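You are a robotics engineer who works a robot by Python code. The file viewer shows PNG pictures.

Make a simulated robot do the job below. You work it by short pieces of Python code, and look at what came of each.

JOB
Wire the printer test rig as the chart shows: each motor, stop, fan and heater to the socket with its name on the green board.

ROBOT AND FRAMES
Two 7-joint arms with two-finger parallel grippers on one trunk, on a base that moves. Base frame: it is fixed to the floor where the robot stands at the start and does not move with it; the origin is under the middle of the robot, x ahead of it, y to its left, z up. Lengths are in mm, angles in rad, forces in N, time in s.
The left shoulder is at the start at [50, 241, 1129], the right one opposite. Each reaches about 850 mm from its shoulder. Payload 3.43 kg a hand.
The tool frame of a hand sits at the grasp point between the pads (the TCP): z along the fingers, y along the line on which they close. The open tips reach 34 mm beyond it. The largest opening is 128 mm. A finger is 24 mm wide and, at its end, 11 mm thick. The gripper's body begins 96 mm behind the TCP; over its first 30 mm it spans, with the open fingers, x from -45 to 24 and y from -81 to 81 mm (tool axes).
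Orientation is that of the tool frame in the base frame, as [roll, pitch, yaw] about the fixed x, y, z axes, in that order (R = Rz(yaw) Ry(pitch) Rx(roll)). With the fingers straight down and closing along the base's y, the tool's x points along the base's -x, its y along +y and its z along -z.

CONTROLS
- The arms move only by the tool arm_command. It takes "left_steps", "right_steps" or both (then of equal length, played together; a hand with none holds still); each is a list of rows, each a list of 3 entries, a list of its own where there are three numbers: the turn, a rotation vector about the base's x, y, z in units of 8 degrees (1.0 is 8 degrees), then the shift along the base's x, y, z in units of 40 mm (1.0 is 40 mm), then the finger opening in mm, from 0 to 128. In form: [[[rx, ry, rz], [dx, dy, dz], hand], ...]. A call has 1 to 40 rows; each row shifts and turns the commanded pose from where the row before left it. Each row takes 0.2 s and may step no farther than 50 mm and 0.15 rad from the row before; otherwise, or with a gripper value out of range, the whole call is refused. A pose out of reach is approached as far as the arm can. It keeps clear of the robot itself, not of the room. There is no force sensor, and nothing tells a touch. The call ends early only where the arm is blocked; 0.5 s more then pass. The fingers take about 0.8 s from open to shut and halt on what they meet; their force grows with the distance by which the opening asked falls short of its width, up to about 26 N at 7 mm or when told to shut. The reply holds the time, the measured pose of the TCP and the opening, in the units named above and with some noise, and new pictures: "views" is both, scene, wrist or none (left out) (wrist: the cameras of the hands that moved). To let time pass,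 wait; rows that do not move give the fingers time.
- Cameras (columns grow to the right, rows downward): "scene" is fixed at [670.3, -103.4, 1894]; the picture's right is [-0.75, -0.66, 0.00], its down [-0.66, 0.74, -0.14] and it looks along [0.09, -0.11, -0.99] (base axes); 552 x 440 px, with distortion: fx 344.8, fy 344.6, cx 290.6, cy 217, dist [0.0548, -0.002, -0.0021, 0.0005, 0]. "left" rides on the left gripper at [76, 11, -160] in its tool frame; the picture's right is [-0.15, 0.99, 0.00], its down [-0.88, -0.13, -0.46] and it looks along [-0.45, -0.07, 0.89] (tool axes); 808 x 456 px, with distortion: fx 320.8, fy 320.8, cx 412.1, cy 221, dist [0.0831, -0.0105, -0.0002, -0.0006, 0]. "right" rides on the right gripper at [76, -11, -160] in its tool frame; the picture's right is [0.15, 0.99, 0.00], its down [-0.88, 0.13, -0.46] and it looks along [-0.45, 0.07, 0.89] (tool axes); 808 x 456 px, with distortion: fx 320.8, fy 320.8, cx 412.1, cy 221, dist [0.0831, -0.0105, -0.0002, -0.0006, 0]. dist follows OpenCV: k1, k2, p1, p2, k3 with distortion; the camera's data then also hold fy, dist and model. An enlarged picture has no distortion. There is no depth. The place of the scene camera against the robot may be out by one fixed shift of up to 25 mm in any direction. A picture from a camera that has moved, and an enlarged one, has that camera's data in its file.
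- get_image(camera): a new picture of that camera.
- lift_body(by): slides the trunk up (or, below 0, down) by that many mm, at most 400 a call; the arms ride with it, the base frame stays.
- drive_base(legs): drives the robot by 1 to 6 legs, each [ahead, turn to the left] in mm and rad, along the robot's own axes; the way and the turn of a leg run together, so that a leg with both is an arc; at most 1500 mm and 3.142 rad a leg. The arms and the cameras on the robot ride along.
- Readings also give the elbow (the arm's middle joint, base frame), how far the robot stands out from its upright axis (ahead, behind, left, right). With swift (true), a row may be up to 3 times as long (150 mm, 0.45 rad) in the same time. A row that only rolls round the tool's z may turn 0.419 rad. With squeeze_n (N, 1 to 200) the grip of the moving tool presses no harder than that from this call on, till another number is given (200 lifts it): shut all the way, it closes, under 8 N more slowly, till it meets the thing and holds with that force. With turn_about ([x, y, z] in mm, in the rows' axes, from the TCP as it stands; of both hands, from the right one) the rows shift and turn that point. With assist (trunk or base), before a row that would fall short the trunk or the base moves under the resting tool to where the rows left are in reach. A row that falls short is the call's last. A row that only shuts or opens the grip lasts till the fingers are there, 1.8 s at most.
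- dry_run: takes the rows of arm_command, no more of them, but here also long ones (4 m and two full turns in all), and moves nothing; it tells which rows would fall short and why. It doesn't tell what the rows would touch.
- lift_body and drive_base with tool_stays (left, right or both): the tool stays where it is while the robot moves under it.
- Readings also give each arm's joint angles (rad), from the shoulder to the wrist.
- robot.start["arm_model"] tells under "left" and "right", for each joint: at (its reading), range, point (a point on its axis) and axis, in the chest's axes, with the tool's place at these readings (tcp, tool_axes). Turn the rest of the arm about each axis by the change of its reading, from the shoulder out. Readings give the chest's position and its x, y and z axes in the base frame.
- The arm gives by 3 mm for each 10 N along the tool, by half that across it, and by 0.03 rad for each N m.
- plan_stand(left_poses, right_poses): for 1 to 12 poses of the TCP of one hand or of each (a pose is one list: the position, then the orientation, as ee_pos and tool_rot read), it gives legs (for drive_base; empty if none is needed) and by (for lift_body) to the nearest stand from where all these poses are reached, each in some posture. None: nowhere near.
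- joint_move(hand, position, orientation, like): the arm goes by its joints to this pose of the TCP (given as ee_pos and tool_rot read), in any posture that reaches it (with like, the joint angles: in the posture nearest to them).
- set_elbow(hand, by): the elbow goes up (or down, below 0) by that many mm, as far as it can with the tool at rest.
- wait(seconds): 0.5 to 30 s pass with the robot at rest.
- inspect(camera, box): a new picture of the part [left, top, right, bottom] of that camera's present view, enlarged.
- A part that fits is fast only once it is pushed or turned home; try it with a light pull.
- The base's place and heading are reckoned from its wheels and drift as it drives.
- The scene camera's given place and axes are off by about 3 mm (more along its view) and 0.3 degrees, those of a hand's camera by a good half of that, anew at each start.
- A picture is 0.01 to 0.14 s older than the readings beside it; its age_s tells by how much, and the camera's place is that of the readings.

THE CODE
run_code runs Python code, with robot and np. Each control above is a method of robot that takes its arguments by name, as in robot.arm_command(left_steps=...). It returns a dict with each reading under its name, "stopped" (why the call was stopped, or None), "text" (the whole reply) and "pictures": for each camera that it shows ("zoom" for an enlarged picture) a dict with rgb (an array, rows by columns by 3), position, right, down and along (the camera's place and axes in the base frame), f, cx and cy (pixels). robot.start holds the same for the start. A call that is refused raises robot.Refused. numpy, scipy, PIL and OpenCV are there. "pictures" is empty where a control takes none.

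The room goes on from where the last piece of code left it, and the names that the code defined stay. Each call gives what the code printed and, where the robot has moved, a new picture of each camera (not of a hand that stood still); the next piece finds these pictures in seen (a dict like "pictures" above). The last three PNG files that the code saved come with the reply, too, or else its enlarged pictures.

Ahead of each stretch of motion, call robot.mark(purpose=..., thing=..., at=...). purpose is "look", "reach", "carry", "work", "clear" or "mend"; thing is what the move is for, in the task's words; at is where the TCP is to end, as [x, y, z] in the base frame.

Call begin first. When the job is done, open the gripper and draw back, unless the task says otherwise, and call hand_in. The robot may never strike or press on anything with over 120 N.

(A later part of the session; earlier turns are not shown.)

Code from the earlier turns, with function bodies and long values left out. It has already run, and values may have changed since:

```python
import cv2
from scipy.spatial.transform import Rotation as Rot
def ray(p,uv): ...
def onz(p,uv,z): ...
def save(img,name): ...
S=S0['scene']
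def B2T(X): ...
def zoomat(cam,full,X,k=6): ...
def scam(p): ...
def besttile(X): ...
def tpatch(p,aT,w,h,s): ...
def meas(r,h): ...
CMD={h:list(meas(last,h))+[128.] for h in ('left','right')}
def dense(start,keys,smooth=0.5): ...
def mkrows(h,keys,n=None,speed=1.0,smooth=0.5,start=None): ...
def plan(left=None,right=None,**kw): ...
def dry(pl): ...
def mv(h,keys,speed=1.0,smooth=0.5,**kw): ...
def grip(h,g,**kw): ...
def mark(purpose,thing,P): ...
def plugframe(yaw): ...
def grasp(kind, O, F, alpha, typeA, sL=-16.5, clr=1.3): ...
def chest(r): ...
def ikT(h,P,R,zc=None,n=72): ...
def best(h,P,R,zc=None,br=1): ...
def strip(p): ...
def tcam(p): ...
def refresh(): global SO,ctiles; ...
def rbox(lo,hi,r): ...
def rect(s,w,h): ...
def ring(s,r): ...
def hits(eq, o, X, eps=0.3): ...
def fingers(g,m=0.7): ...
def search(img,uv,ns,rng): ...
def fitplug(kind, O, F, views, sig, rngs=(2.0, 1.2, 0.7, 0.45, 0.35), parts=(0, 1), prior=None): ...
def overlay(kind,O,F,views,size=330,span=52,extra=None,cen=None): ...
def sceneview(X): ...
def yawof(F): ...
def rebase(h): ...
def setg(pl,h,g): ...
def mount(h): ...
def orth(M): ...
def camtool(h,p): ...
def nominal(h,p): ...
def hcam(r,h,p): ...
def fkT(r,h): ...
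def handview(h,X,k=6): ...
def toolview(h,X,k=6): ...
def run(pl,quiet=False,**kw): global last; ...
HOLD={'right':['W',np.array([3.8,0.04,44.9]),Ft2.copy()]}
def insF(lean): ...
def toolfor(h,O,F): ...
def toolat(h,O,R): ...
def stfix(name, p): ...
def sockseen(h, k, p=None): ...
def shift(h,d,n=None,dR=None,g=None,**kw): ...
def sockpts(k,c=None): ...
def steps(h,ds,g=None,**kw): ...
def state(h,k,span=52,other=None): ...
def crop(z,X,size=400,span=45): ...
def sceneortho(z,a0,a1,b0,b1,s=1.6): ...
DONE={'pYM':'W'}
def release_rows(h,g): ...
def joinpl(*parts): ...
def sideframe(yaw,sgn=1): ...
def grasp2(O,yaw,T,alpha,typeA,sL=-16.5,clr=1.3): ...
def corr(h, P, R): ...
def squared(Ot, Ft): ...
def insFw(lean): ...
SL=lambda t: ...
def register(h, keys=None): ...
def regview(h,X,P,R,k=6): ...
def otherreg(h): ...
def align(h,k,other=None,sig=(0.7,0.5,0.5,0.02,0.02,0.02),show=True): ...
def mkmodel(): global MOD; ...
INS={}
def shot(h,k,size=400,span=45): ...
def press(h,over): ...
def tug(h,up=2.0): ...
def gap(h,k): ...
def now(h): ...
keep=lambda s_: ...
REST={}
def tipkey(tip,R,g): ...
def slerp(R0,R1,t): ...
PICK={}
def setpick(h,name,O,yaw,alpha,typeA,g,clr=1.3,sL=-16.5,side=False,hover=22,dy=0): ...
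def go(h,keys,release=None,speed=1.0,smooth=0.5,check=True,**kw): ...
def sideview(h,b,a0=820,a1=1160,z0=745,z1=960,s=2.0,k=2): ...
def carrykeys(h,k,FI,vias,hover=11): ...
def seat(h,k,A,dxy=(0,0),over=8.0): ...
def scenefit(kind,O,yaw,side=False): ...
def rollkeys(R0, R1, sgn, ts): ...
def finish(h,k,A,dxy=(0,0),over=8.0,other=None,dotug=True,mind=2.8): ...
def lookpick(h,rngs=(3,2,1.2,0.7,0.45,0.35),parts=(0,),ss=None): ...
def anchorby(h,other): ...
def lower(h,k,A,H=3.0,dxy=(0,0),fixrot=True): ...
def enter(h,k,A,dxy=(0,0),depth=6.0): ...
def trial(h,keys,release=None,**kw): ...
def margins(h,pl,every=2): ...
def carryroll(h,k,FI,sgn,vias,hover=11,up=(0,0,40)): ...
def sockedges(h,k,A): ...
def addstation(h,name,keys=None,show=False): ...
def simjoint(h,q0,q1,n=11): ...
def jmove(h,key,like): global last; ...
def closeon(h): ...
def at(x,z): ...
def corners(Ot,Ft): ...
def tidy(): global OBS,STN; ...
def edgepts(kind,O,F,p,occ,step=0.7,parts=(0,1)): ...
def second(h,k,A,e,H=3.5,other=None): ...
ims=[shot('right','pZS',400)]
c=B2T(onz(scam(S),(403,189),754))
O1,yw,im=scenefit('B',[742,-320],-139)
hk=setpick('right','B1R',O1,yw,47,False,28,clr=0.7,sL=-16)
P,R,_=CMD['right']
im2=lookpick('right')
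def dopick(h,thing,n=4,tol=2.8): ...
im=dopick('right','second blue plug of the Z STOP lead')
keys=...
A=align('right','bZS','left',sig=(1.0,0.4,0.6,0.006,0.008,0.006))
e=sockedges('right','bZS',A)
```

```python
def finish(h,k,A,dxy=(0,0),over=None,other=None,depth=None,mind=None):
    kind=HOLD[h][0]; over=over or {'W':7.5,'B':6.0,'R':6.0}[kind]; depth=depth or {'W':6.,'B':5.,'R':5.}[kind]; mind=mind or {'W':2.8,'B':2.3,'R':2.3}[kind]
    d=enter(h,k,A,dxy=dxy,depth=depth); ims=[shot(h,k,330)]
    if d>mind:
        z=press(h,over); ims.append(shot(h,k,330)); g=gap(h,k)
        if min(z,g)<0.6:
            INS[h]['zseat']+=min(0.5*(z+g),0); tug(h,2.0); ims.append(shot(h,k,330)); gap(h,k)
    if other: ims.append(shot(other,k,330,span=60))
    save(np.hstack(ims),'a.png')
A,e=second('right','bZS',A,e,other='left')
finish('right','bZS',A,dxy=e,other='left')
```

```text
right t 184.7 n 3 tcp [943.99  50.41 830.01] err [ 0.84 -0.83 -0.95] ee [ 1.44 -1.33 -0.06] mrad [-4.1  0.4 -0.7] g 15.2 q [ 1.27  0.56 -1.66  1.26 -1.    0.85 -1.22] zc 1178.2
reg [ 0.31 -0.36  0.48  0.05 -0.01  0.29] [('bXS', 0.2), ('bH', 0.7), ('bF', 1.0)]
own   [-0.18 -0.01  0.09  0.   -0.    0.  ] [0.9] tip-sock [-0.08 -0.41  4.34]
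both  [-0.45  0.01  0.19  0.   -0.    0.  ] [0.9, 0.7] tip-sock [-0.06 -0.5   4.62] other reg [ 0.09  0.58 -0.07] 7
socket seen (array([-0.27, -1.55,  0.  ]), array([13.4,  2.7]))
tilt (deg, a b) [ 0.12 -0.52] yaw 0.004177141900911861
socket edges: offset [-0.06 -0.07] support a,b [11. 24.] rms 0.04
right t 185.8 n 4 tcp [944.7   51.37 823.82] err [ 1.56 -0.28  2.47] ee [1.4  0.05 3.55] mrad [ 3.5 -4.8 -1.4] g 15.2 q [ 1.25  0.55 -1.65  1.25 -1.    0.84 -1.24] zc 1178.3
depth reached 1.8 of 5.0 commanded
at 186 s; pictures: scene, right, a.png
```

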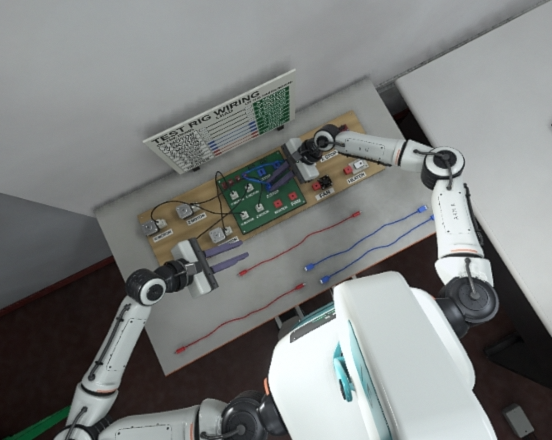

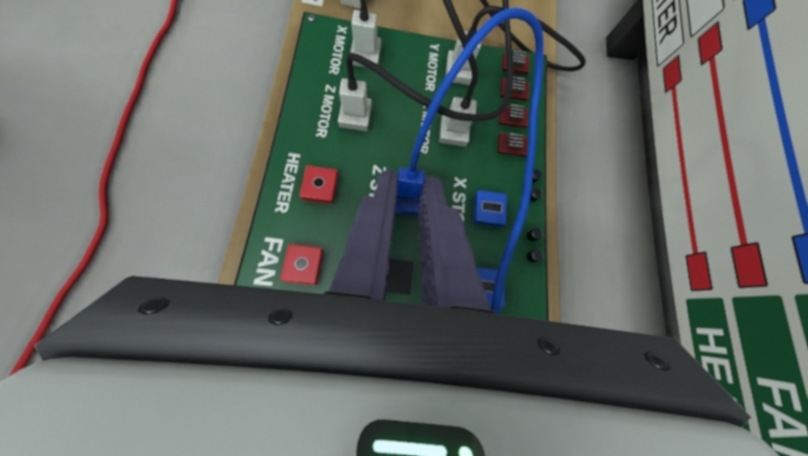

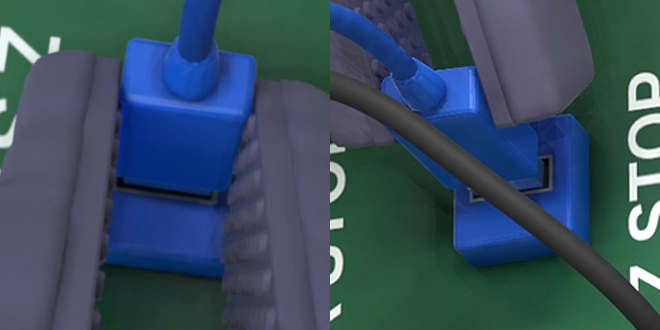

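```python
A2=align('right','bZS','left',sig=(0.7,0.3,0.4,0.01,0.02,0.01)); e=sockedges('right','bZS',A2); print('true tcp - cmd',A2['P']-CMD['right'][0], 'before',A['P']-CMD['right'][0])
```

```text
reg [-0.36 -0.5  -0.7   0.04  0.1   0.77] [('bXS', 0.6), ('bH', 0.6), ('bF', 1.2)]
own   [ 0.09  0.02  0.24  0.   -0.02  0.  ] [0.71] tip-sock [ 0.25  0.2  -2.63]
both  [ 0.16  0.15  0.18  0.   -0.02  0.01] [0.7, 0.77] tip-sock [ 0.41  0.26 -2.69] other reg [ 0.09  0.58 -0.07] 7
socket seen (array([ 0.17, -2.72,  0.  ]), array([17.8,  1.9]))
tilt (deg, a b) [ 0.77 -1.41] yaw -0.11315788999115937
socket edges: offset [-0.12 -0.16] support a,b [ 2. 24.] rms 0.04
true tcp - cmd [ 1.2  -0.79  1.77] before [ 1.15 -1.61  9.14]
at 186 s; pictures: a.png
```

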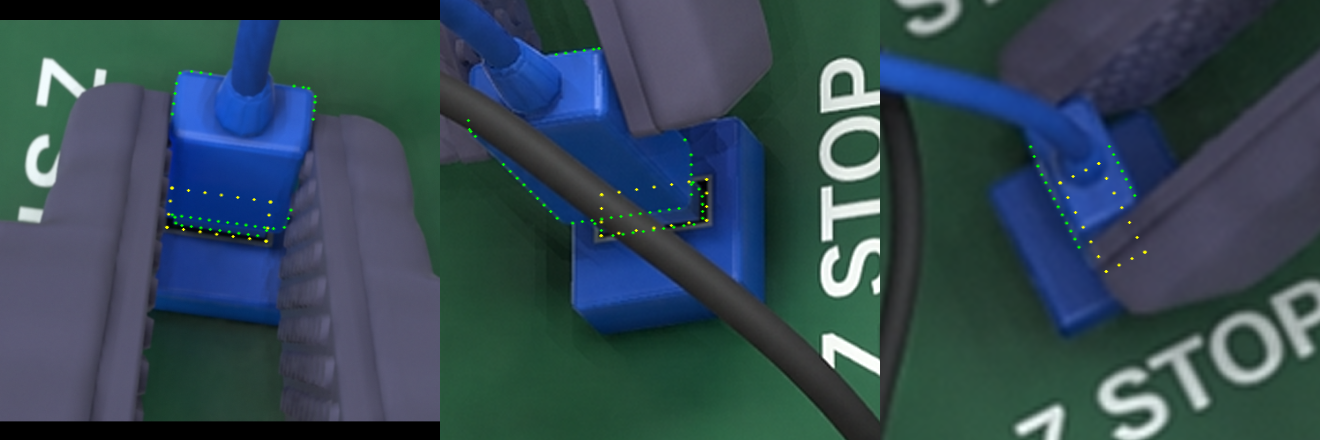

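```python
def home(h,k,over=6.0,other=None):
    z=press(h,over); ims=[shot(h,k,330)]; g=gap(h,k)
    if min(z,g)<0.6:
        INS[h]['zseat']+=min(0.5*(z+g),0); tug(h,2.0); ims.append(shot(h,k,330)); gap(h,k)
    if other: ims.append(shot(other,k,330,span=60))
    save(np.hstack(ims),'a.png')
home('right','bZS',6.0,'left')
```

```text
right t 186.9 n 4 tcp [944.39  50.41 816.6 ] err [ 1.24 -1.24  5.25] ee [ 1.43 -1.44  6.05] mrad [11.2 -2.7 -0.1] g 15.2 q [ 1.23  0.55 -1.64  1.23 -0.99  0.85 -1.27] zc 1179.1
gap 0.15, arm gives 6.1
registered shoulder-socket [ 0.22  0.5  -0.05] refit [ 0.23  0.34 -0.8 ] q [0.88] n 3
right t 187.5 n 2 tcp [944.15  50.56 816.32] err [ 1.   -1.1  -2.69] ee [ 1.29 -1.06 -1.32] mrad [-1.  -2.4 -1.5] g 15.2 q [ 1.24  0.55 -1.65  1.24 -1.    0.84 -1.25] zc 1178.0
gap under pull -0.46
registered shoulder-socket [ 0.2   0.55 -0.21] refit [ 0.21  0.37 -0.94] q [0.88] n 3
at 187 s; pictures: scene, right, a.png
```

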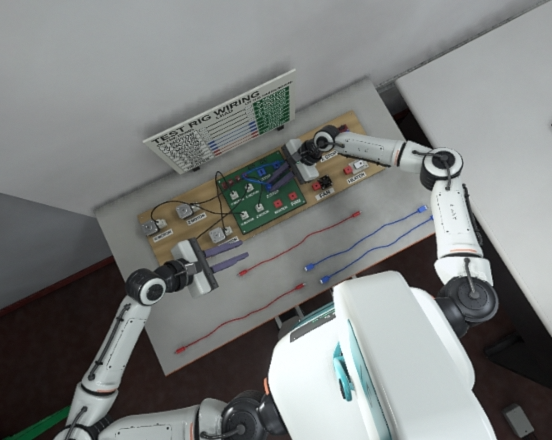

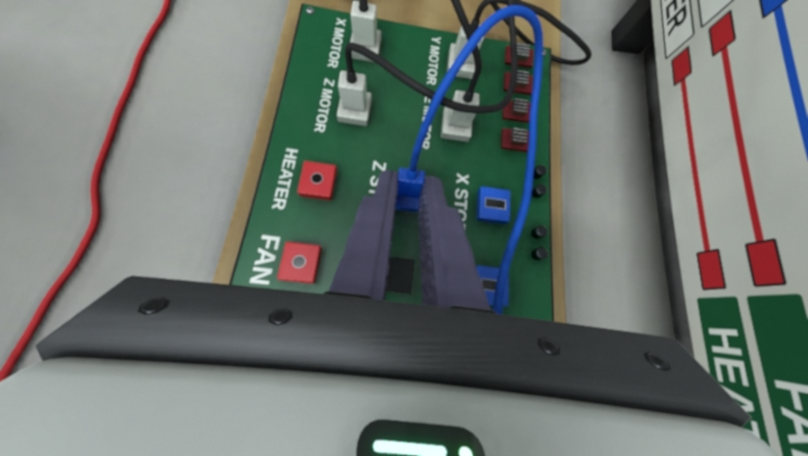

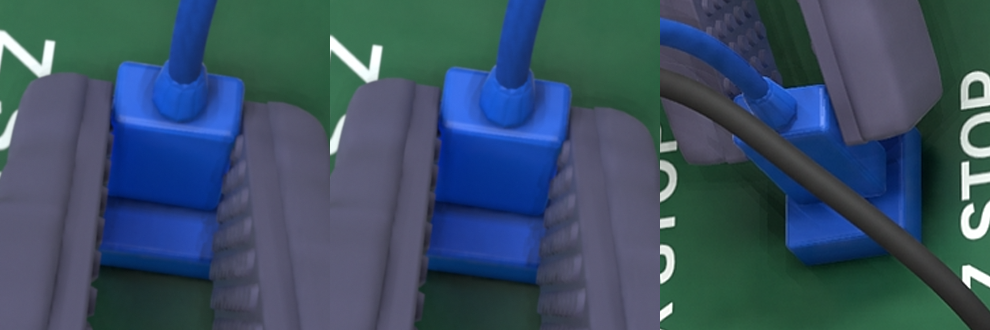

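```python
DONE['bZS']='B'; tidy()
hk=setpick('right','B2L',REST['B2L'][0]+[0,1.3,0],REST['B2L'][1],55,True,26,clr=0.5,sL=-15.8)
P,R,_=CMD['right']
keys=[(P-75*R[:,2]+[-5,0,10],R,26),tipkey([780,40,885],slerp(R,hk[1],0.6),26),tipkey([665,68,830],hk[1],26),hk]
mark('clear','let go of the plug in Z STOP on the green board, on to the next blue lead',hk[0])
go('right',keys,release=26)
im=lookpick('right'); 
def seated(k,h,reg=None,other=None):
    kind=DONE[k]; P,R=(reg or otherreg(h))[:2]; V=[(regview(h,SO[k]+[0,0,12],P,R),[])]
    O3,F3,inf=fitplug(kind,SO[k],insF((0,-1,0)),V,[1.5,.3,.3,.01,.01,.01],parts=(0,),rngs=(1.5,1.0,0.6,0.4)); print(k,'seat',O3-SO[k],inf['q'])
    return overlay(kind,O3,F3,V,size=330,span=55,cen=SO[k]+[0,0,8])
save(np.hstack([im,seated('bZS','left'),seated('pZS','left')]),'b.png')
save(sceneortho(870,860,1120,-280,260,1.6),'a.png')
```

```text
right t 190.5 n 12 tcp [655.42  55.52 799.43] err [ 1.17  0.6  -1.45] ee [ 1.12  0.86 -0.48] mrad [ 3.8 -1.9  4.5] g 25.9 q [ 1.03  1.03 -1.97  2.21 -1.76  0.2  -0.69] zc 1176.4
plug [655.11  92.5  753.44] 89.6 off anchor [ 0.66 -0.91 -0.06  0.    0.   -0.01] q [1.0] reg [-0.44  0.27 -0.43] 1
bZS seat [ 0.2   0.15 -0.49] [0.88]
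pZS seat [ 0.17  0.07 -0.4 ] [0.88]
at 190 s; pictures: scene, right, b.png, a.png
```

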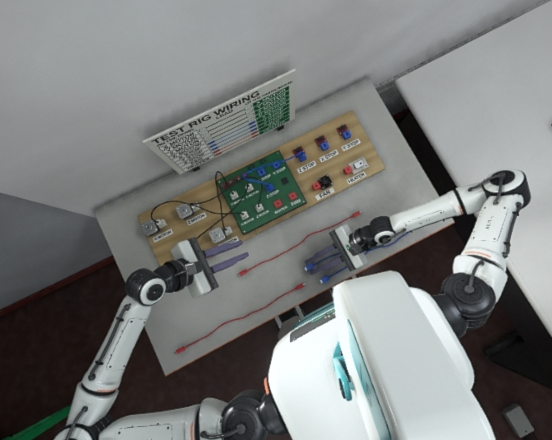

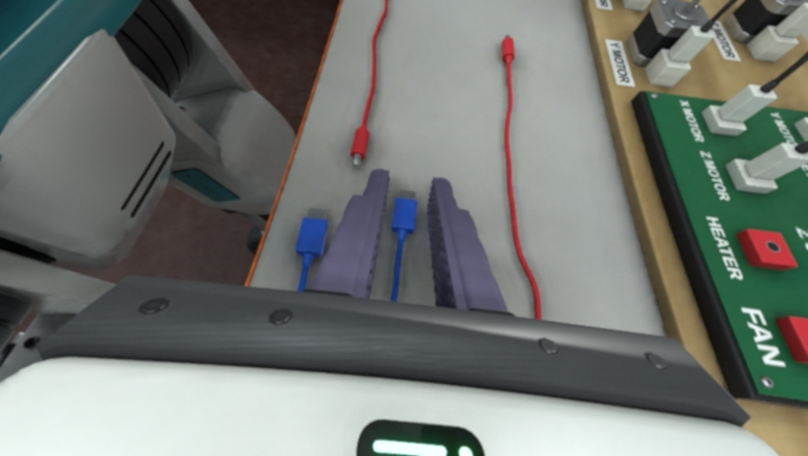

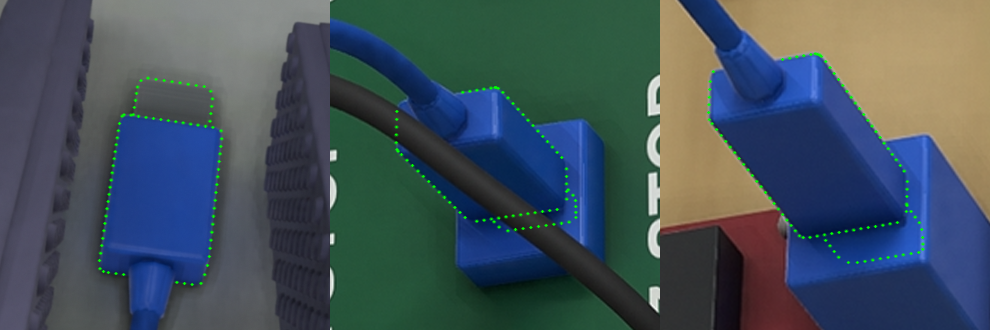

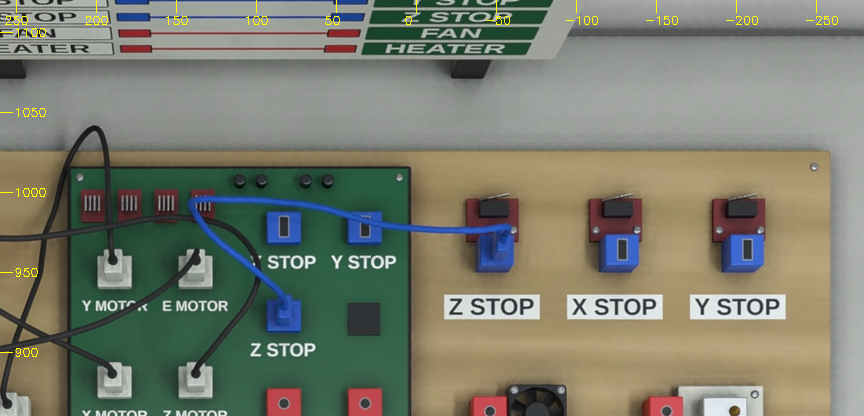

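```python
im=dopick('right','blue plug of the X STOP lead'); save(im,'b.png'); print(corners(*HOLD['right'][1:]))
keys=carrykeys('right','pXS',insF((0,1,0)),[([690,-5,875],0.4),([860,-120,895],0.9),([985,-152,855],1)],hover=11)
keys[0]=toolat('right',CMD['right'][0]+CMD['right'][1]@HOLD['right'][1]+[3,-8,45],CMD['right'][1])+(0,)
go('right',keys,speed=0.9)
A=align('right','pXS',sig=(1.0,0.4,0.5,0.006,0.008,0.006)); e=sockedges('right','pXS',A)
```

```text
right t 191.5 n 4 tcp [655.41  53.92 777.65] err [ 1.29 -0.79 -1.84] ee [ 1.63 -0.49 -1.19] mrad [0.4 1.3 1.2] g 25.9 q [ 0.98  1.   -1.98  2.15 -1.78  0.16 -0.7 ] zc 1179.2
plug [655.24  91.58 753.32] 89.7 off anchor [-0.25 -1.04 -0.18  0.   -0.    0.  ] q [1.0] reg [0. 0. 0.] 0
in tool [ 1.82 -0.5  44.79] want [ 0.38 -0.   44.79] low corner above table -0.6
opening 14.9
held [ 2.03 -0.09 44.88] [ 0.19  0.09  0.12  0.   -0.   -0.  ] [0.91]
[array([-16.8,  -0.1,  -5. ]), array([-3.3, -0.1, 14.2])]
right t 196.4 n 18 tcp [ 989.3  -128.89  839.12] err [-0.12 -1.26 -0.09] ee [ 0.42 -1.1   1.9 ] mrad [-2.9  2.5  0.7] g 14.8 q [ 1.48  0.13 -2.    0.88 -1.8   1.62 -0.76] zc 1178.6
reg [-0.03 -0.35  0.29 -0.07  0.02  0.05] [('pXS', 0.1), ('pH', 0.0)]
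own   [ 0.2  -0.11  0.01 -0.   -0.   -0.  ] [0.99] tip-sock [-0.12 -1.71 11.07]
socket seen (array([-0.01, -0.01,  0.  ]), array([13.1,  5.6]))
tilt (deg, a b) [-0.03  0.03] yaw 0.10502964834422551
socket edges: offset [-0.04 -0.09] support a,b [22. 48.] rms 0.06
at 196 s; pictures: scene, right, b.png, a.png
```

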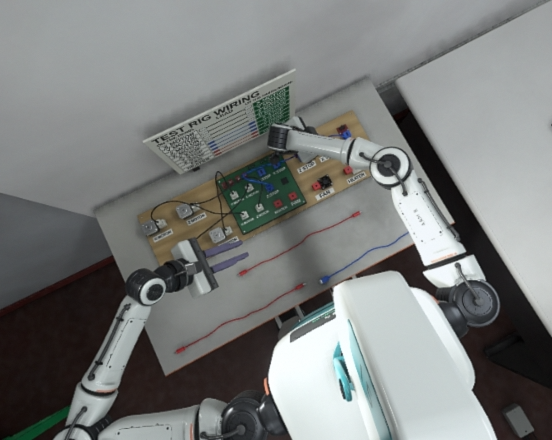

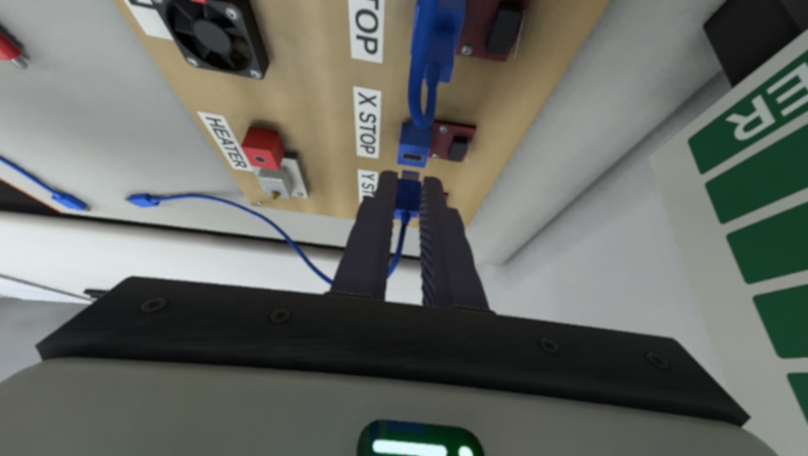

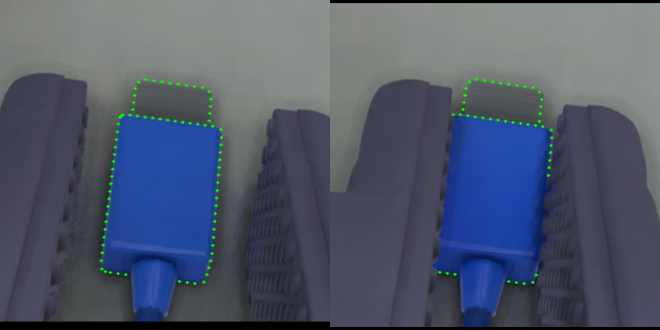

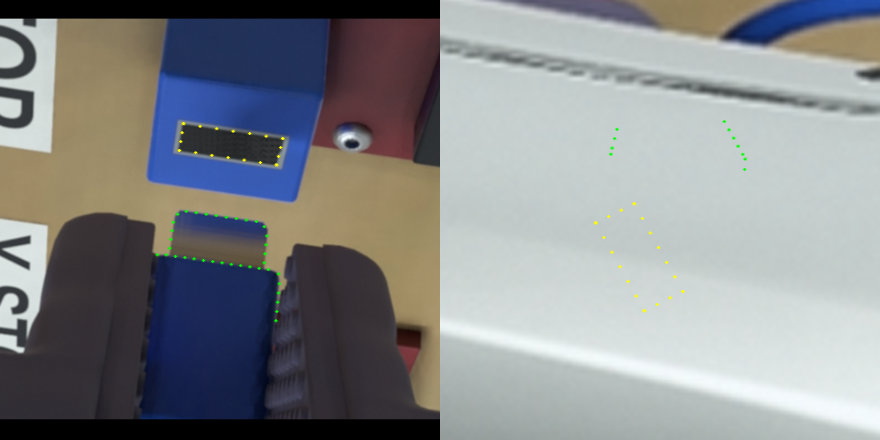

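```python
import inspect as _ins
A,e=second('right','pXS',A,e)
finish('right','pXS',A,dxy=e)
```

```text
right t 197.3 n 3 tcp [ 990.1  -126.17  831.08] err [ 0.61 -0.21 -0.54] ee [ 1.13 -0.87  0.28] mrad [-1.5  3.6  0.2] g 14.8 q [ 1.46  0.11 -2.    0.85 -1.8   1.61 -0.77] zc 1178.6
reg [ 0.22 -0.24  0.2  -0.06  0.03  0.11] [('pH', 0.1)]
own   [-0.07  0.03  0.1  -0.   -0.   -0.  ] [1.0] tip-sock [0.87 1.28 3.  ]
socket seen (array([0.23, 0.63, 0.  ]), array([13.1,  4.9]))
tilt (deg, a b) [0.03 0.23] yaw 0.11016504084847152
socket edges: offset [0.22 0.17] support a,b [20.  9.] rms 0.10
right t 198.4 n 4 tcp [ 990.04 -127.54  825.41] err [ 1.2  -0.46  1.79] ee [ 1.14 -0.32  2.68] mrad [-6.   2.8 -1.8] g 14.8 q [ 1.45  0.1  -2.    0.83 -1.81  1.6  -0.77] zc 1178.7
depth reached 2.8 of 5.0 commanded
right t 199.4 n 4 tcp [ 989.83 -128.34  818.33] err [ 0.99 -1.27  4.71] ee [ 1.83 -1.02  5.88] mrad [-12.3   1.3  -4.4] g 14.8 q [ 1.43  0.09 -2.01  0.8  -1.82  1.59 -0.78] zc 1179.6
gap -0.69, arm gives 5.3
registered shoulder-socket [ 0.04 -1.04 -0.53] refit [-0.09 -1.03 -0.49] q [0.62] n 1
right t 200.2 n 2 tcp [ 990.02 -128.23  818.87] err [ 1.18 -1.16 -2.17] ee [ 1.79 -1.46 -1.23] mrad [-0.1  3.6 -0.8] g 14.8 q [ 1.44  0.1  -2.    0.83 -1.81  1.59 -0.77] zc 1178.8
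gap under pull -0.46
registered shoulder-socket [ 0.29 -0.51 -0.28] refit [ 0.13 -0.54 -0.18] q [0.78] n 1
at 200 s; pictures: scene, right, a.png
```

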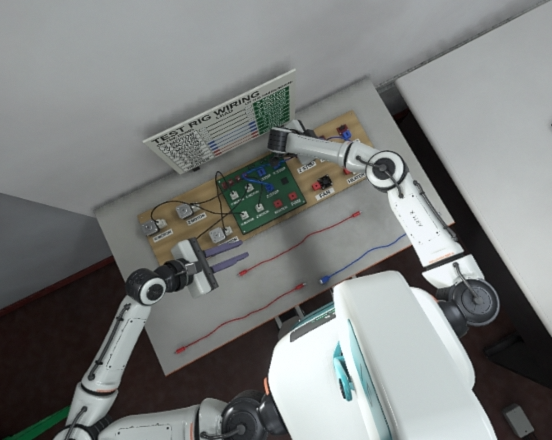

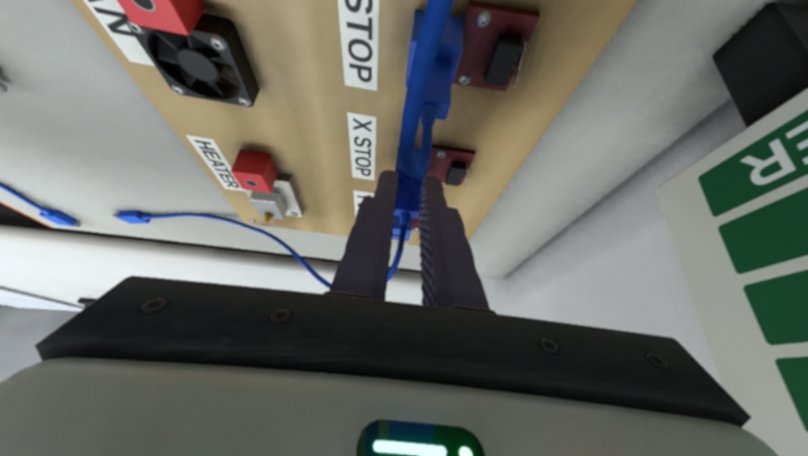

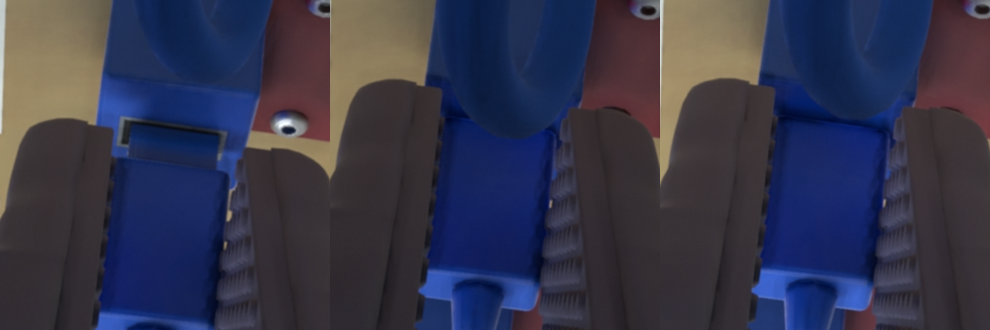

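```python
DONE['pXS']='B'
print(REST)
img=sceneortho(754,540,1120,-430,640,1.2)
save(img,'a.png')
```

```text
{'W1L': (array([762.3 , 545.81, 755.3 ]), np.float64(1.534540758112377)), 'W1R': (array([752.76, 101.68, 755.3 ]), np.float64(-1.5510359083362466)), 'W2L': (array([722.82, 595.05, 755.3 ]), np.float64(1.5318989481404226)), 'W2R': (array([707.63, 153.24, 755.3 ]), np.float64(-1.5773857991967393)), 'W3L': (array([651.03, 599.67, 755.3 ]), np.float64(1.575728594262628)), 'W3R': (array([649.65, 157.38, 755.3 ]), np.float64(-1.5448325412243626)), 'R1L': (array([737.3 , 294.05, 755.1 ]), np.float64(1.5621334414623027)), 'R1R': (array([ 737.2, -150.5,  755.1]), np.float64(-1.578647811357692)), 'R2L': (array([613.22, 569.38, 755.1 ]), np.float64(1.573404539446666)), 'R2R': (array([613.51, 124.83, 755.1 ]), np.float64(-1.5796356123256692)), 'B1L': (array([711.58,  98.98, 753.3 ]), np.float64(1.607614680580192)), 'B1R': (array([ 724.93, -343.86,  753.3 ]), np.float64(-1.5396521621666408)), 'B2L': (array([654.2 ,  90.54, 753.3 ]), np.float64(1.5722149782054078)), 'B2R': (array([ 652.03, -352.57,  753.3 ]), np.float64(-1.571815811591893)), 'B3L': (array([595.57,  64.8 , 753.3 ]), np.float64(1.6110456711939871)), 'B3R': (array([ 611.99, -377.91,  753.3 ]), np.float64(-1.5309928814639215))}
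at 200 s; pictures: a.png
```

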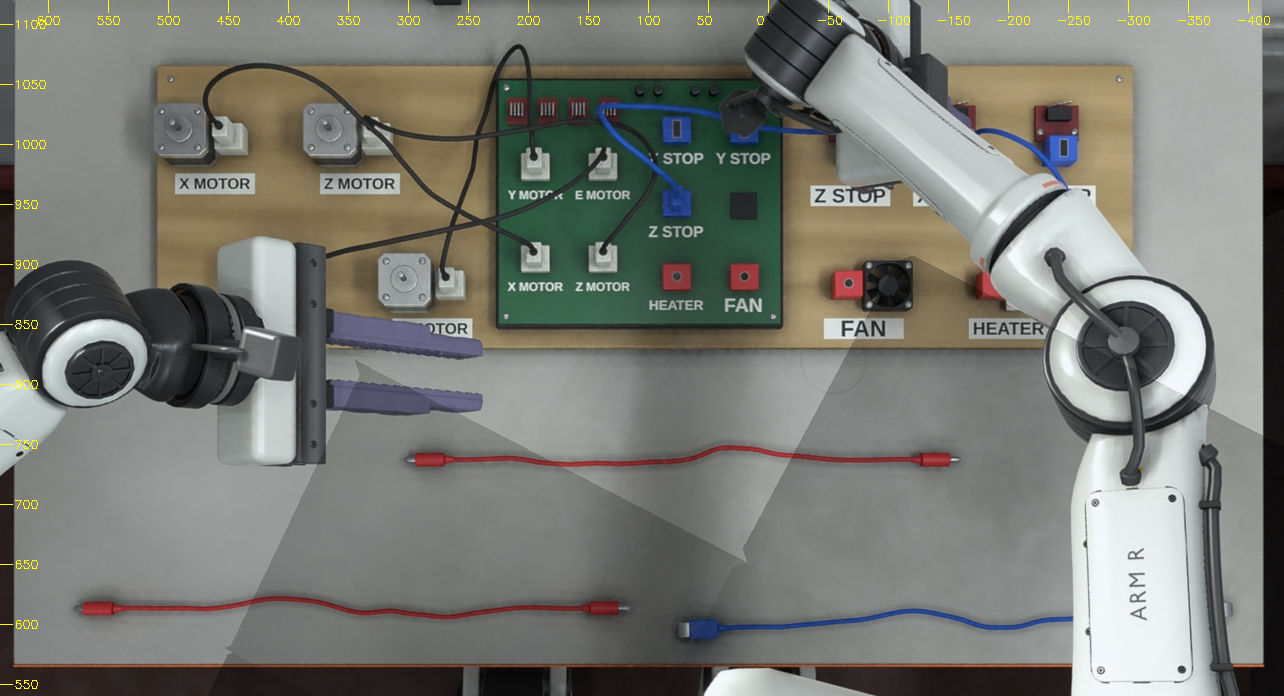

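```python
P,R,x,rs=register('right'); print(x,rs)
p=regview('right',[680,-350,754],P,R)
print(p['rgb'].shape)
save(p['rgb'],'a.png')
```

```text
[-0.25  0.01  0.18 -0.03  0.08 -0.04] [('pH', 0.1)]
(455, 808, 3)
at 200 s; pictures: a.png
```

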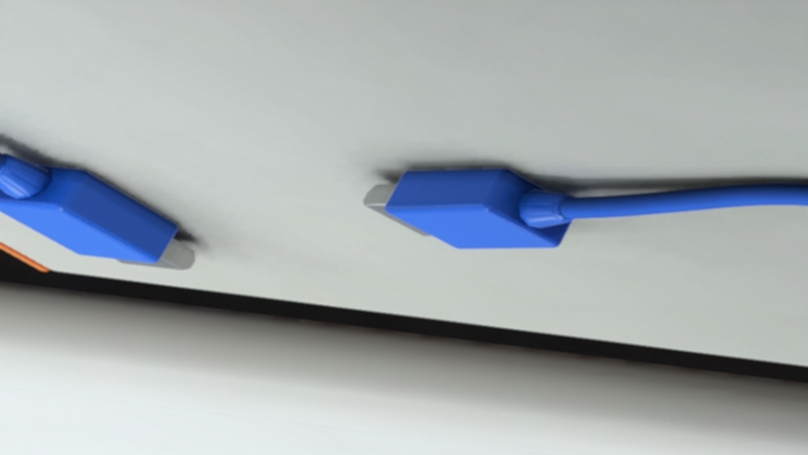

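```python
tipc=onz(p,(385,212),753.3); tail=onz(p,(560,208),753.3); print(tipc,tail)
u=tipc-tail; yw=np.arctan2(u[1],u[0]); u/=np.linalg.norm(u); print(np.degrees(yw))
c1=onz(p,(387,207),757.7); c2=onz(p,(457,247),757.7); c3=onz(p,(559,246),757.7); c4=onz(p,(487,206),757.7); print(c1,c2,c3,c4)
O0=(c1+c2)/2; O0[2]=753.5; u=(c1+c2-c3-c4); yw=np.arctan2(u[1],u[0]); print(O0,np.degrees(yw))
O1,F1,inf=fitplug('B',O0,plugframe(yw),[(p,[])],[4,4,0.3,0.005,0.005,0.2],rngs=(4,3,2,1.5,1.0,0.7))
print(O1,np.degrees(yawof(F1)),inf['q'])
save(overlay('B',O1,F1,[(p,[])],size=500),'a.png')
```

```text
[ 681.08 -344.56  753.3 ] [ 719.89 -331.7   753.3 ]
-161.66884212663152
[ 691.75 -331.24  757.7 ] [ 695.01 -346.46  757.7 ] [ 717.44 -339.36  757.7 ] [ 713.   -324.71  757.7 ]
[ 693.38 -338.85  753.5 ] -162.66530599979214
[ 691.86 -340.17  753.52] -162.12625543735118 [0.91]
at 200 s; pictures: a.png
```

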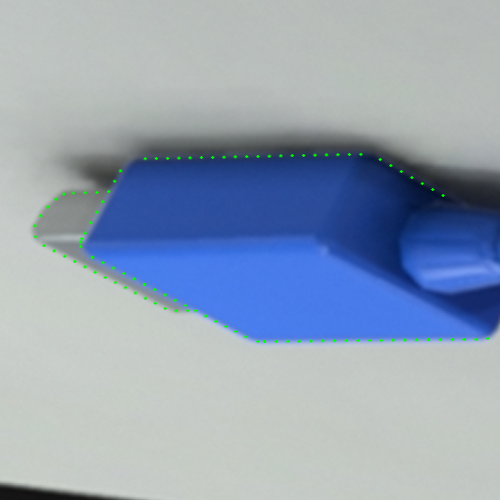

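```python
yw=yawof(F1); B2R=(O1.copy(),yw)
P,R,_=CMD['right']
for al,tA in [(47,False),(40,False),(55,True),(45,True)]:
    hk=setpick('right','B2R',O1,yw,al,tA,28,clr=0.7,sL=-16)
    print(al,tA,hk[0],np.round(hk[1],2), 'turn',np.degrees(Rot.from_matrix(hk[1]@R.T).magnitude()))
    above=hk[0]+34*hk[1][:,2]+[0,0,50]
    trial('right',[(P+[0,6,30],R,26),(P+[-20,4,90],R,26),tipkey([860,-250,935],slerp(R,hk[1],.5),28),tipkey(above,slerp(R,hk[1],.95),28),hk],release=26)
```

```text
47 False [ 723.13 -330.08  803.73] [[ 0.65  0.31 -0.7 ]
 [ 0.21 -0.95 -0.22]
 [-0.73  0.   -0.68]] turn 72.9743631129228
15 every row is in reach
40 False [ 719.32 -331.31  805.55] [[ 0.73  0.31 -0.61]
 [ 0.24 -0.95 -0.2 ]
 [-0.64 -0.   -0.77]] turn 72.28854522947664
15 every row is in reach
55 True [ 727.18 -328.78  801.08] [[-0.55 -0.31 -0.78]
 [-0.18  0.95 -0.25]
 [ 0.82 -0.   -0.57]] turn 130.89328852666824
21 right hand would fall short: row 21 (row 21: joint 6, 7 at its end (1 is at the shoulder); short by 8.0 mm and 0.017 rad; another posture of the arm reaches the last pose; with assist the robot looks for a place from which the row
45 True [ 722.06 -330.43  804.3 ] [[-0.67 -0.31 -0.67]
 [-0.22  0.95 -0.22]
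 [ 0.71  0.   -0.71]] turn 126.47090616614723
21 every row is in reach
at 200 s; pictures: scene
```

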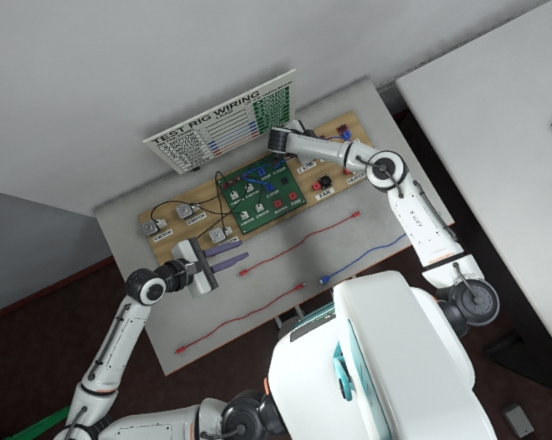

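```python
PL,RL=now('left'); 
pl=regview('left',[860,-230,830],PL,RL,k=3.5)
pr=regview('right',[860,-250,830],P,R,k=2)
ps=tcam(scam(zoomat('scene',tcam(scam(S)),np.array([900,-200,850.]))))
print(ps['rgb'].shape)
save(pl['rgb'],'a.png'); save(pr['rgb'],'b.png'); save(ps['rgb'],'c.png')
```

```text
(443, 552, 3)
at 200 s; pictures: a.png, b.png, c.png
```

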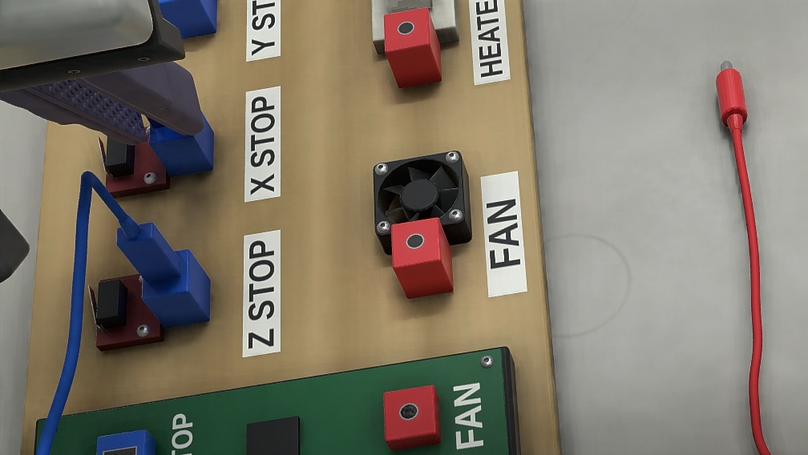

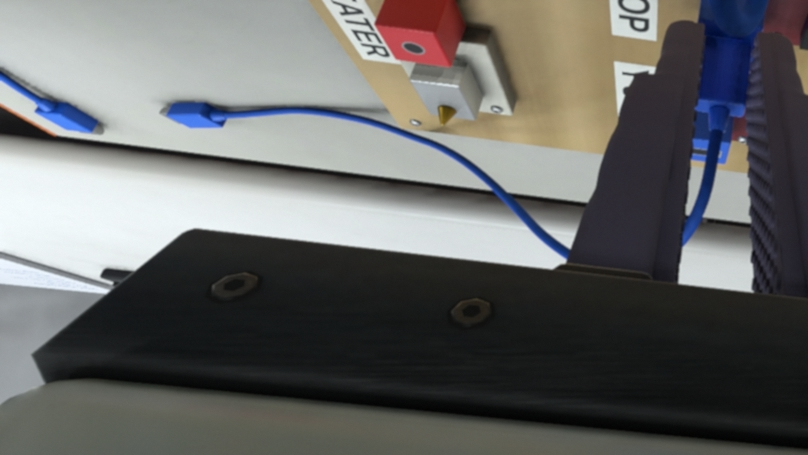

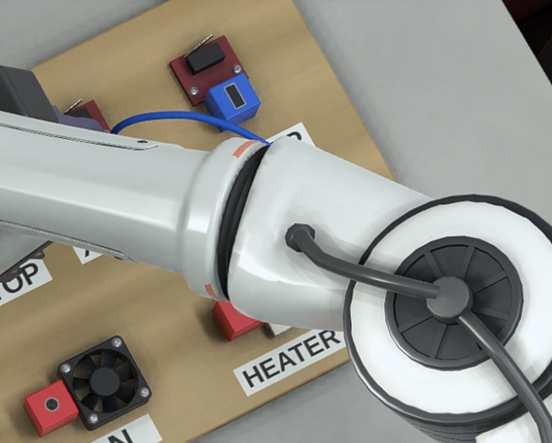

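```python
cab_r=np.array([(716,130),(712,175),(700,215),(686,240),(630,268),(570,255),(535,228),(500,190),(465,162),(430,145),(380,126),(330,114),(280,110),(230,114)],float)
t=np.linspace(0,len(cab_r)-1,200); cr=np.stack([np.interp(t,np.arange(len(cab_r)),cab_r[:,i]) for i in range(2)],1)
for uv in [(113,130),(150,116),(190,116),(230,127),(268,143)]:
    o,v=ray(ps,uv); v=v/np.linalg.norm(v); bst=None
    for c in cr:
        o2,v2=ray(pr,c); v2=v2/np.linalg.norm(v2); s_=np.linalg.lstsq(np.stack([v,-v2],1),o2-o,rcond=None)[0]; X=o+s_[0]*v; d=np.linalg.norm(X-o2-s_[1]*v2)
        if bst is None or d<bst[0]: bst=(d,X,c)
    print(uv,np.round(bst[0],1),bst[1],bst[2])
# rest of the cable: vertical plane from the last point to the plug's tail
A0=bst[1]; A1=np.array([730,-328,754.]); n=np.cross(A1-A0,[0,0,1.])
for c in cab_r[6:]:
    o2,v2=ray(pr,c); print(c,o2+v2*((A0-o2)@n)/(v2@n))
for al in (47,42):
    hk=setpick('right','B2R',O1,yw,al,False,28,clr=0.7,sL=-16); print(al,'camera at grasp',hk[0]-[0,0,22]+hk[1]@[76,-11,-160])
```

```text
(113, 130) 0.0 [ 988.76 -153.62  828.5 ] [712.08 174.1 ]
(150, 116) 0.0 [ 990.03 -178.52  816.71] [712.34 171.16]
(190, 116) 0.3 [ 971.41 -188.28  847.3 ] [645.48 260.26]
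(230, 127) 0.4 [ 956.86 -204.74  845.49] [603.47 262.25]
(268, 143) 0.4 [ 941.36 -220.34  839.64] [568.94 254.19]
[535. 228.] [ 925.37 -228.49  828.81]
[500. 190.] [ 905.45 -238.63  811.33]
[465. 162.] [ 884.5  -249.3   796.62]
[430. 145.] [ 863.19 -260.16  786.15]
[380. 126.] [ 830.4  -276.86  772.53]
[330. 114.] [ 795.26 -294.76  761.52]
[280. 110.] [ 758.61 -313.43  754.58]
[230. 114.] [ 721.37 -332.39  752.55]
47 camera at grasp [ 880.45 -267.79  835.27]
42 camera at grasp [ 872.7  -270.29  851.13]
at 200 s; pictures: none, as the robot has not moved
```

```python
P,R,_=CMD['right']
hk=setpick('right','B2R',O1,yw,45,False,28,clr=0.7,sL=-16)
above=hk[0]+34*hk[1][:,2]+[0,0,50]
mark('reach','free plug of the X STOP lead',hk[0]-[0,0,22])
go('right',[(P+[0,6,30],R,26),(P+[-14,4,90],R,26),tipkey([860,-250,925],slerp(R,hk[1],.5),28),tipkey(above,slerp(R,hk[1],.95),28),hk],release=26)
im=lookpick('right'); save(im,'a.png')
```

```text
right t 204.2 n 15 tcp [ 723.01 -332.76  803.63] err [ 0.95 -2.33 -0.67] ee [ 1.15 -2.74  0.4 ] mrad [-2.3  1.5 -3.5] g 27.7 q [ 1.54  0.9  -2.23  1.42 -1.34  1.67  0.14] zc 1176.4
plug [ 691.55 -341.56  753.25] -162.0 off anchor [ 0.72  1.23 -0.25  0.    0.    0.  ] q [0.99] reg [0. 0. 0.] 0
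at 204 s; pictures: scene, right, a.png
```

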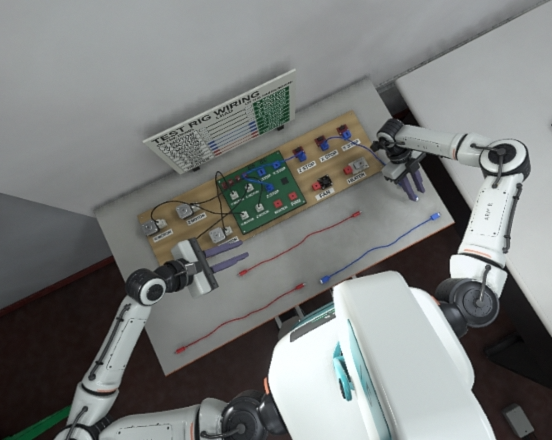

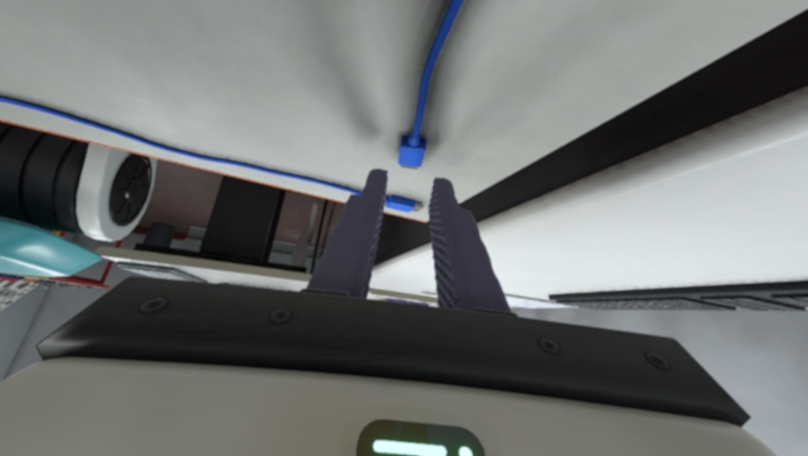

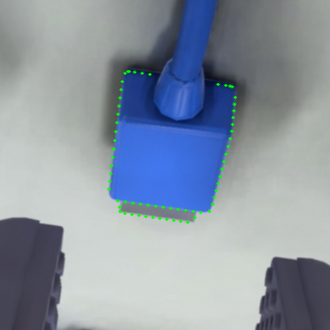

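```python
im=dopick('right','free plug of the X STOP lead'); save(im,'a.png')
img=sceneortho(754,800,1120,-330,300,2.0); save(img,'b.png')
```

```text
right t 205.4 n 4 tcp [ 721.41 -330.66  781.46] err [ 0.63 -1.25 -1.04] ee [ 0.9  -1.45  0.1 ] mrad [ 4.8 -0.3 -1.1] g 27.7 q [ 1.48  0.87 -2.22  1.38 -1.35  1.63  0.12] zc 1176.4
plug [ 691.39 -340.62  753.16] -161.9 off anchor [ 0.59  0.28 -0.34  0.    0.    0.  ] q [0.73] reg [0. 0. 0.] 0
in tool [-2.52  0.28 42.37] want [-2.07  0.   42.8 ] low corner above table 0.1
opening 14.9
held [-2.61 -0.07 42.44] [ 0.11 -0.07  0.    0.    0.01 -0.  ] [1.0]
at 206 s; pictures: scene, right, a.png, b.png
```

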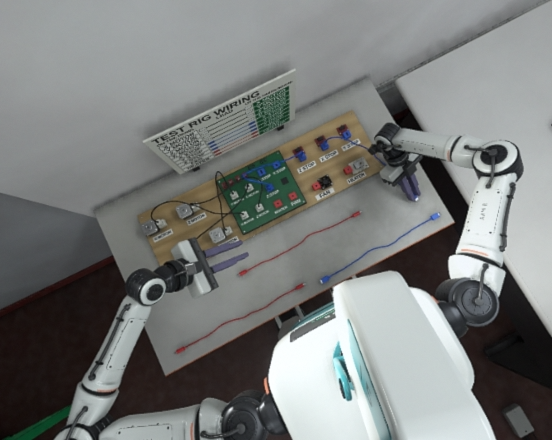

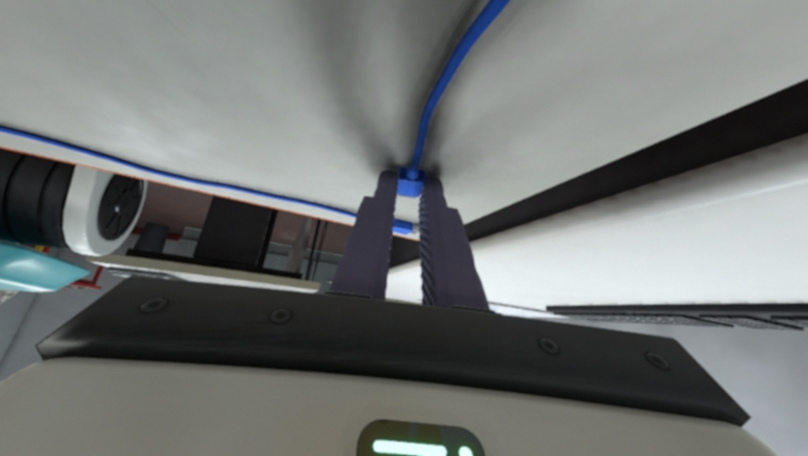

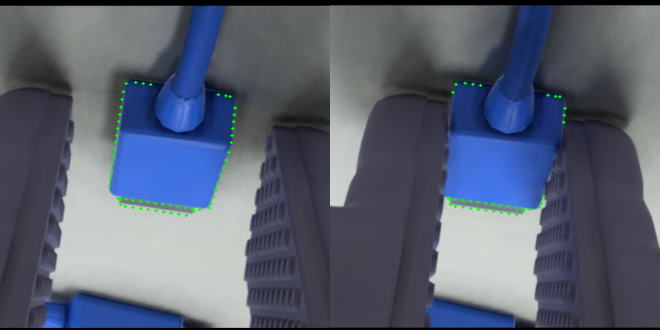

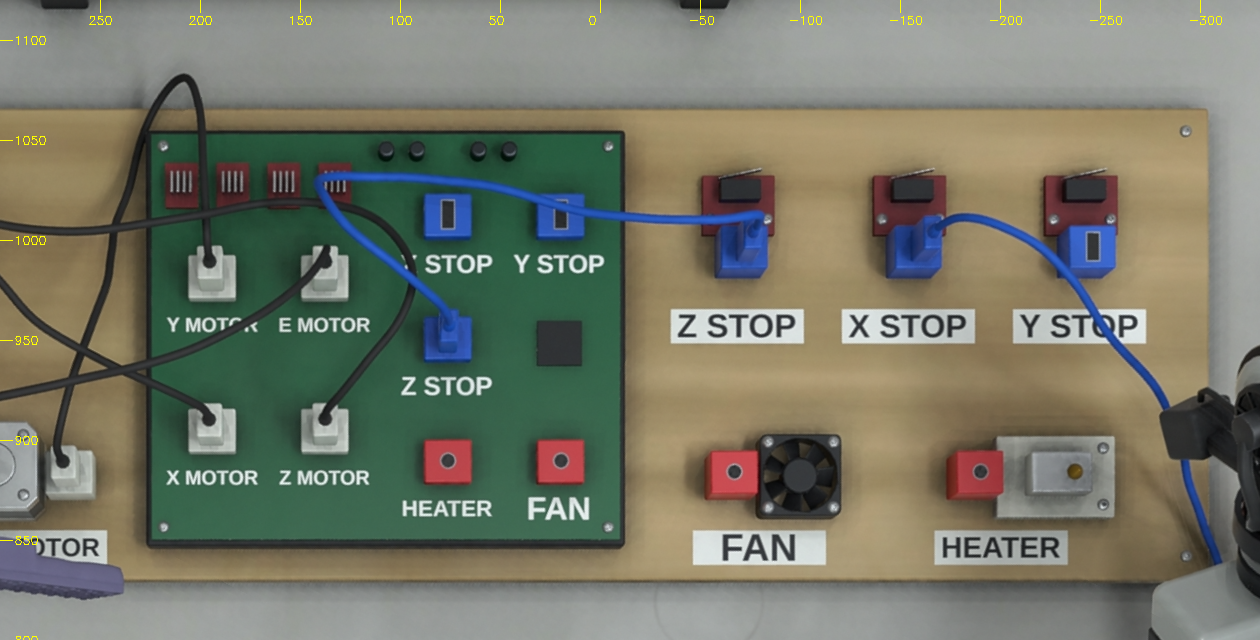

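```python
PL,RL=now('left')
pl=regview('left',[985,40,860],PL,RL,k=2.2)
ps=tcam(scam(zoomat('scene',tcam(scam(S)),np.array([980,40,870.]))))
save(pl['rgb'],'a.png'); save(ps['rgb'],'b.png')
```

```text
at 206 s; pictures: a.png, b.png
```

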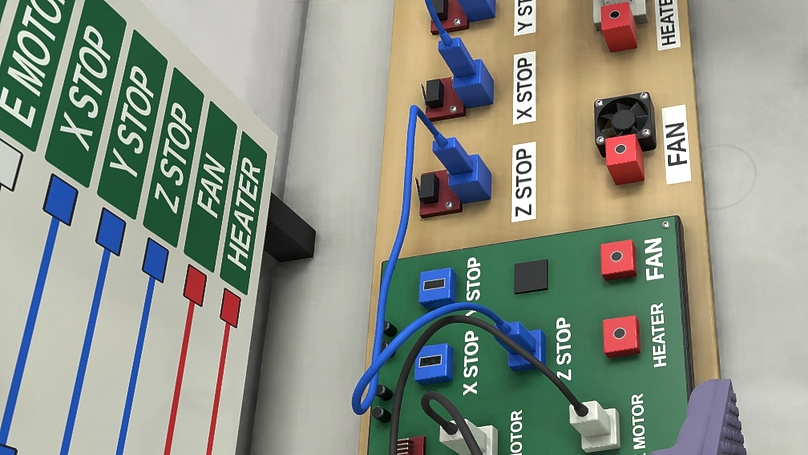

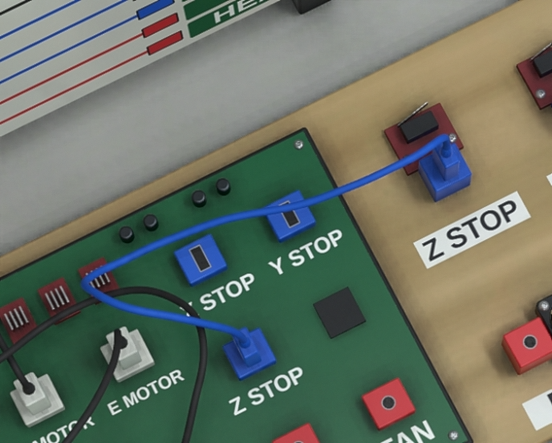

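```python
def tri(pa,uvs,pb,poly):
    poly=np.array(poly,float); t=np.linspace(0,len(poly)-1,300); cr=np.stack([np.interp(t,np.arange(len(poly)),poly[:,i]) for i in range(2)],1); out=[]
    for uv in uvs:
        o,v=ray(pa,uv); v=v/np.linalg.norm(v); bst=None
        for c in cr:
            o2,v2=ray(pb,c); v2=v2/np.linalg.norm(v2); s_=np.linalg.lstsq(np.stack([v,-v2],1),o2-o,rcond=None)[0]; X=o+s_[0]*v; d=np.linalg.norm(X-o2-s_[1]*v2)
            if bst is None or d<bst[0]: bst=(d,X,c)
        print(uv,np.round(bst[0],1),np.round(bst[1]),np.round(bst[2])); out.append(bst[1])
    return np.array(out)
tri(ps,[(430,145),(400,162),(350,187),(300,205),(250,215),(200,228),(150,248),(110,264),(88,280)],pl,[(414,107),(410,150),(406,210),(393,260),(382,300),(377,360),(371,398),(360,410)])
keys=carrykeys('right','bXS',insF((0,-1,0)),[([765,-240,870],.35),([795,-70,910],.8),([900,50,940],1),([1002,74,930],1),([1007,78,865],1)])
trial('right',keys,speed=.9); print(keys[-1])
```

```text
(430, 145) 0.1 [986. -54. 843.] [414. 112.]
(400, 162) 0.1 [984. -35. 846.] [412. 133.]
(350, 187) 0.1 [983.  -5. 848.] [408. 173.]
(300, 205) 0.2 [988.  22. 842.] [403. 220.]
(250, 215) 0.0 [997.  47. 837.] [391. 266.]
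(200, 228) 0.1 [1004.   73.  833.] [381. 313.]
(150, 248) 0.1 [1008.  101.  827.] [376. 364.]
(110, 264) 0.0 [1009.  124.  829.] [369. 400.]
(88, 280) 0.0 [1002.  138.  846.] [360. 410.]
24 every row is in reach
(array([1004.38,   50.03,  835.27]), array([[-0.  ,  1.  ,  0.  ],
       [ 0.71,  0.  ,  0.7 ],
       [ 0.7 ,  0.  , -0.71]]), 0)
at 206 s; pictures: scene
```

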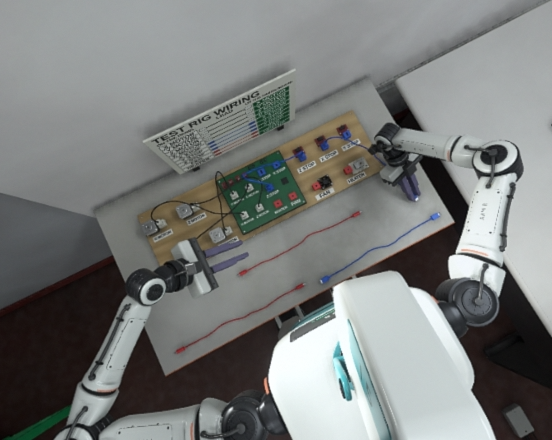

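```python
def tri2(pa,ua,pb,ub):
    o,v=ray(pa,ua); o2,v2=ray(pb,ub); s_=np.linalg.lstsq(np.stack([v,-v2],1),o2-o,rcond=None)[0]; return o+s_[0]*v,np.linalg.norm(o+s_[0]*v-o2-s_[1]*v2)
print(tri2(ps,(163,44),pl,(230,307))); print(tri2(ps,(160,25),pl,(196,285))); print(tri2(ps,(156,7),pl,(155,260)))
```

```text
(array([1110.1 ,   44.07,  818.74]), np.float64(0.7728974541974971))
(array([1111.44,   42.71,  840.75]), np.float64(0.6200398342983371))
(array([1111.03,   42.44,  865.37]), np.float64(0.47126103931480035))
at 206 s; pictures: none, as the robot has not moved
```

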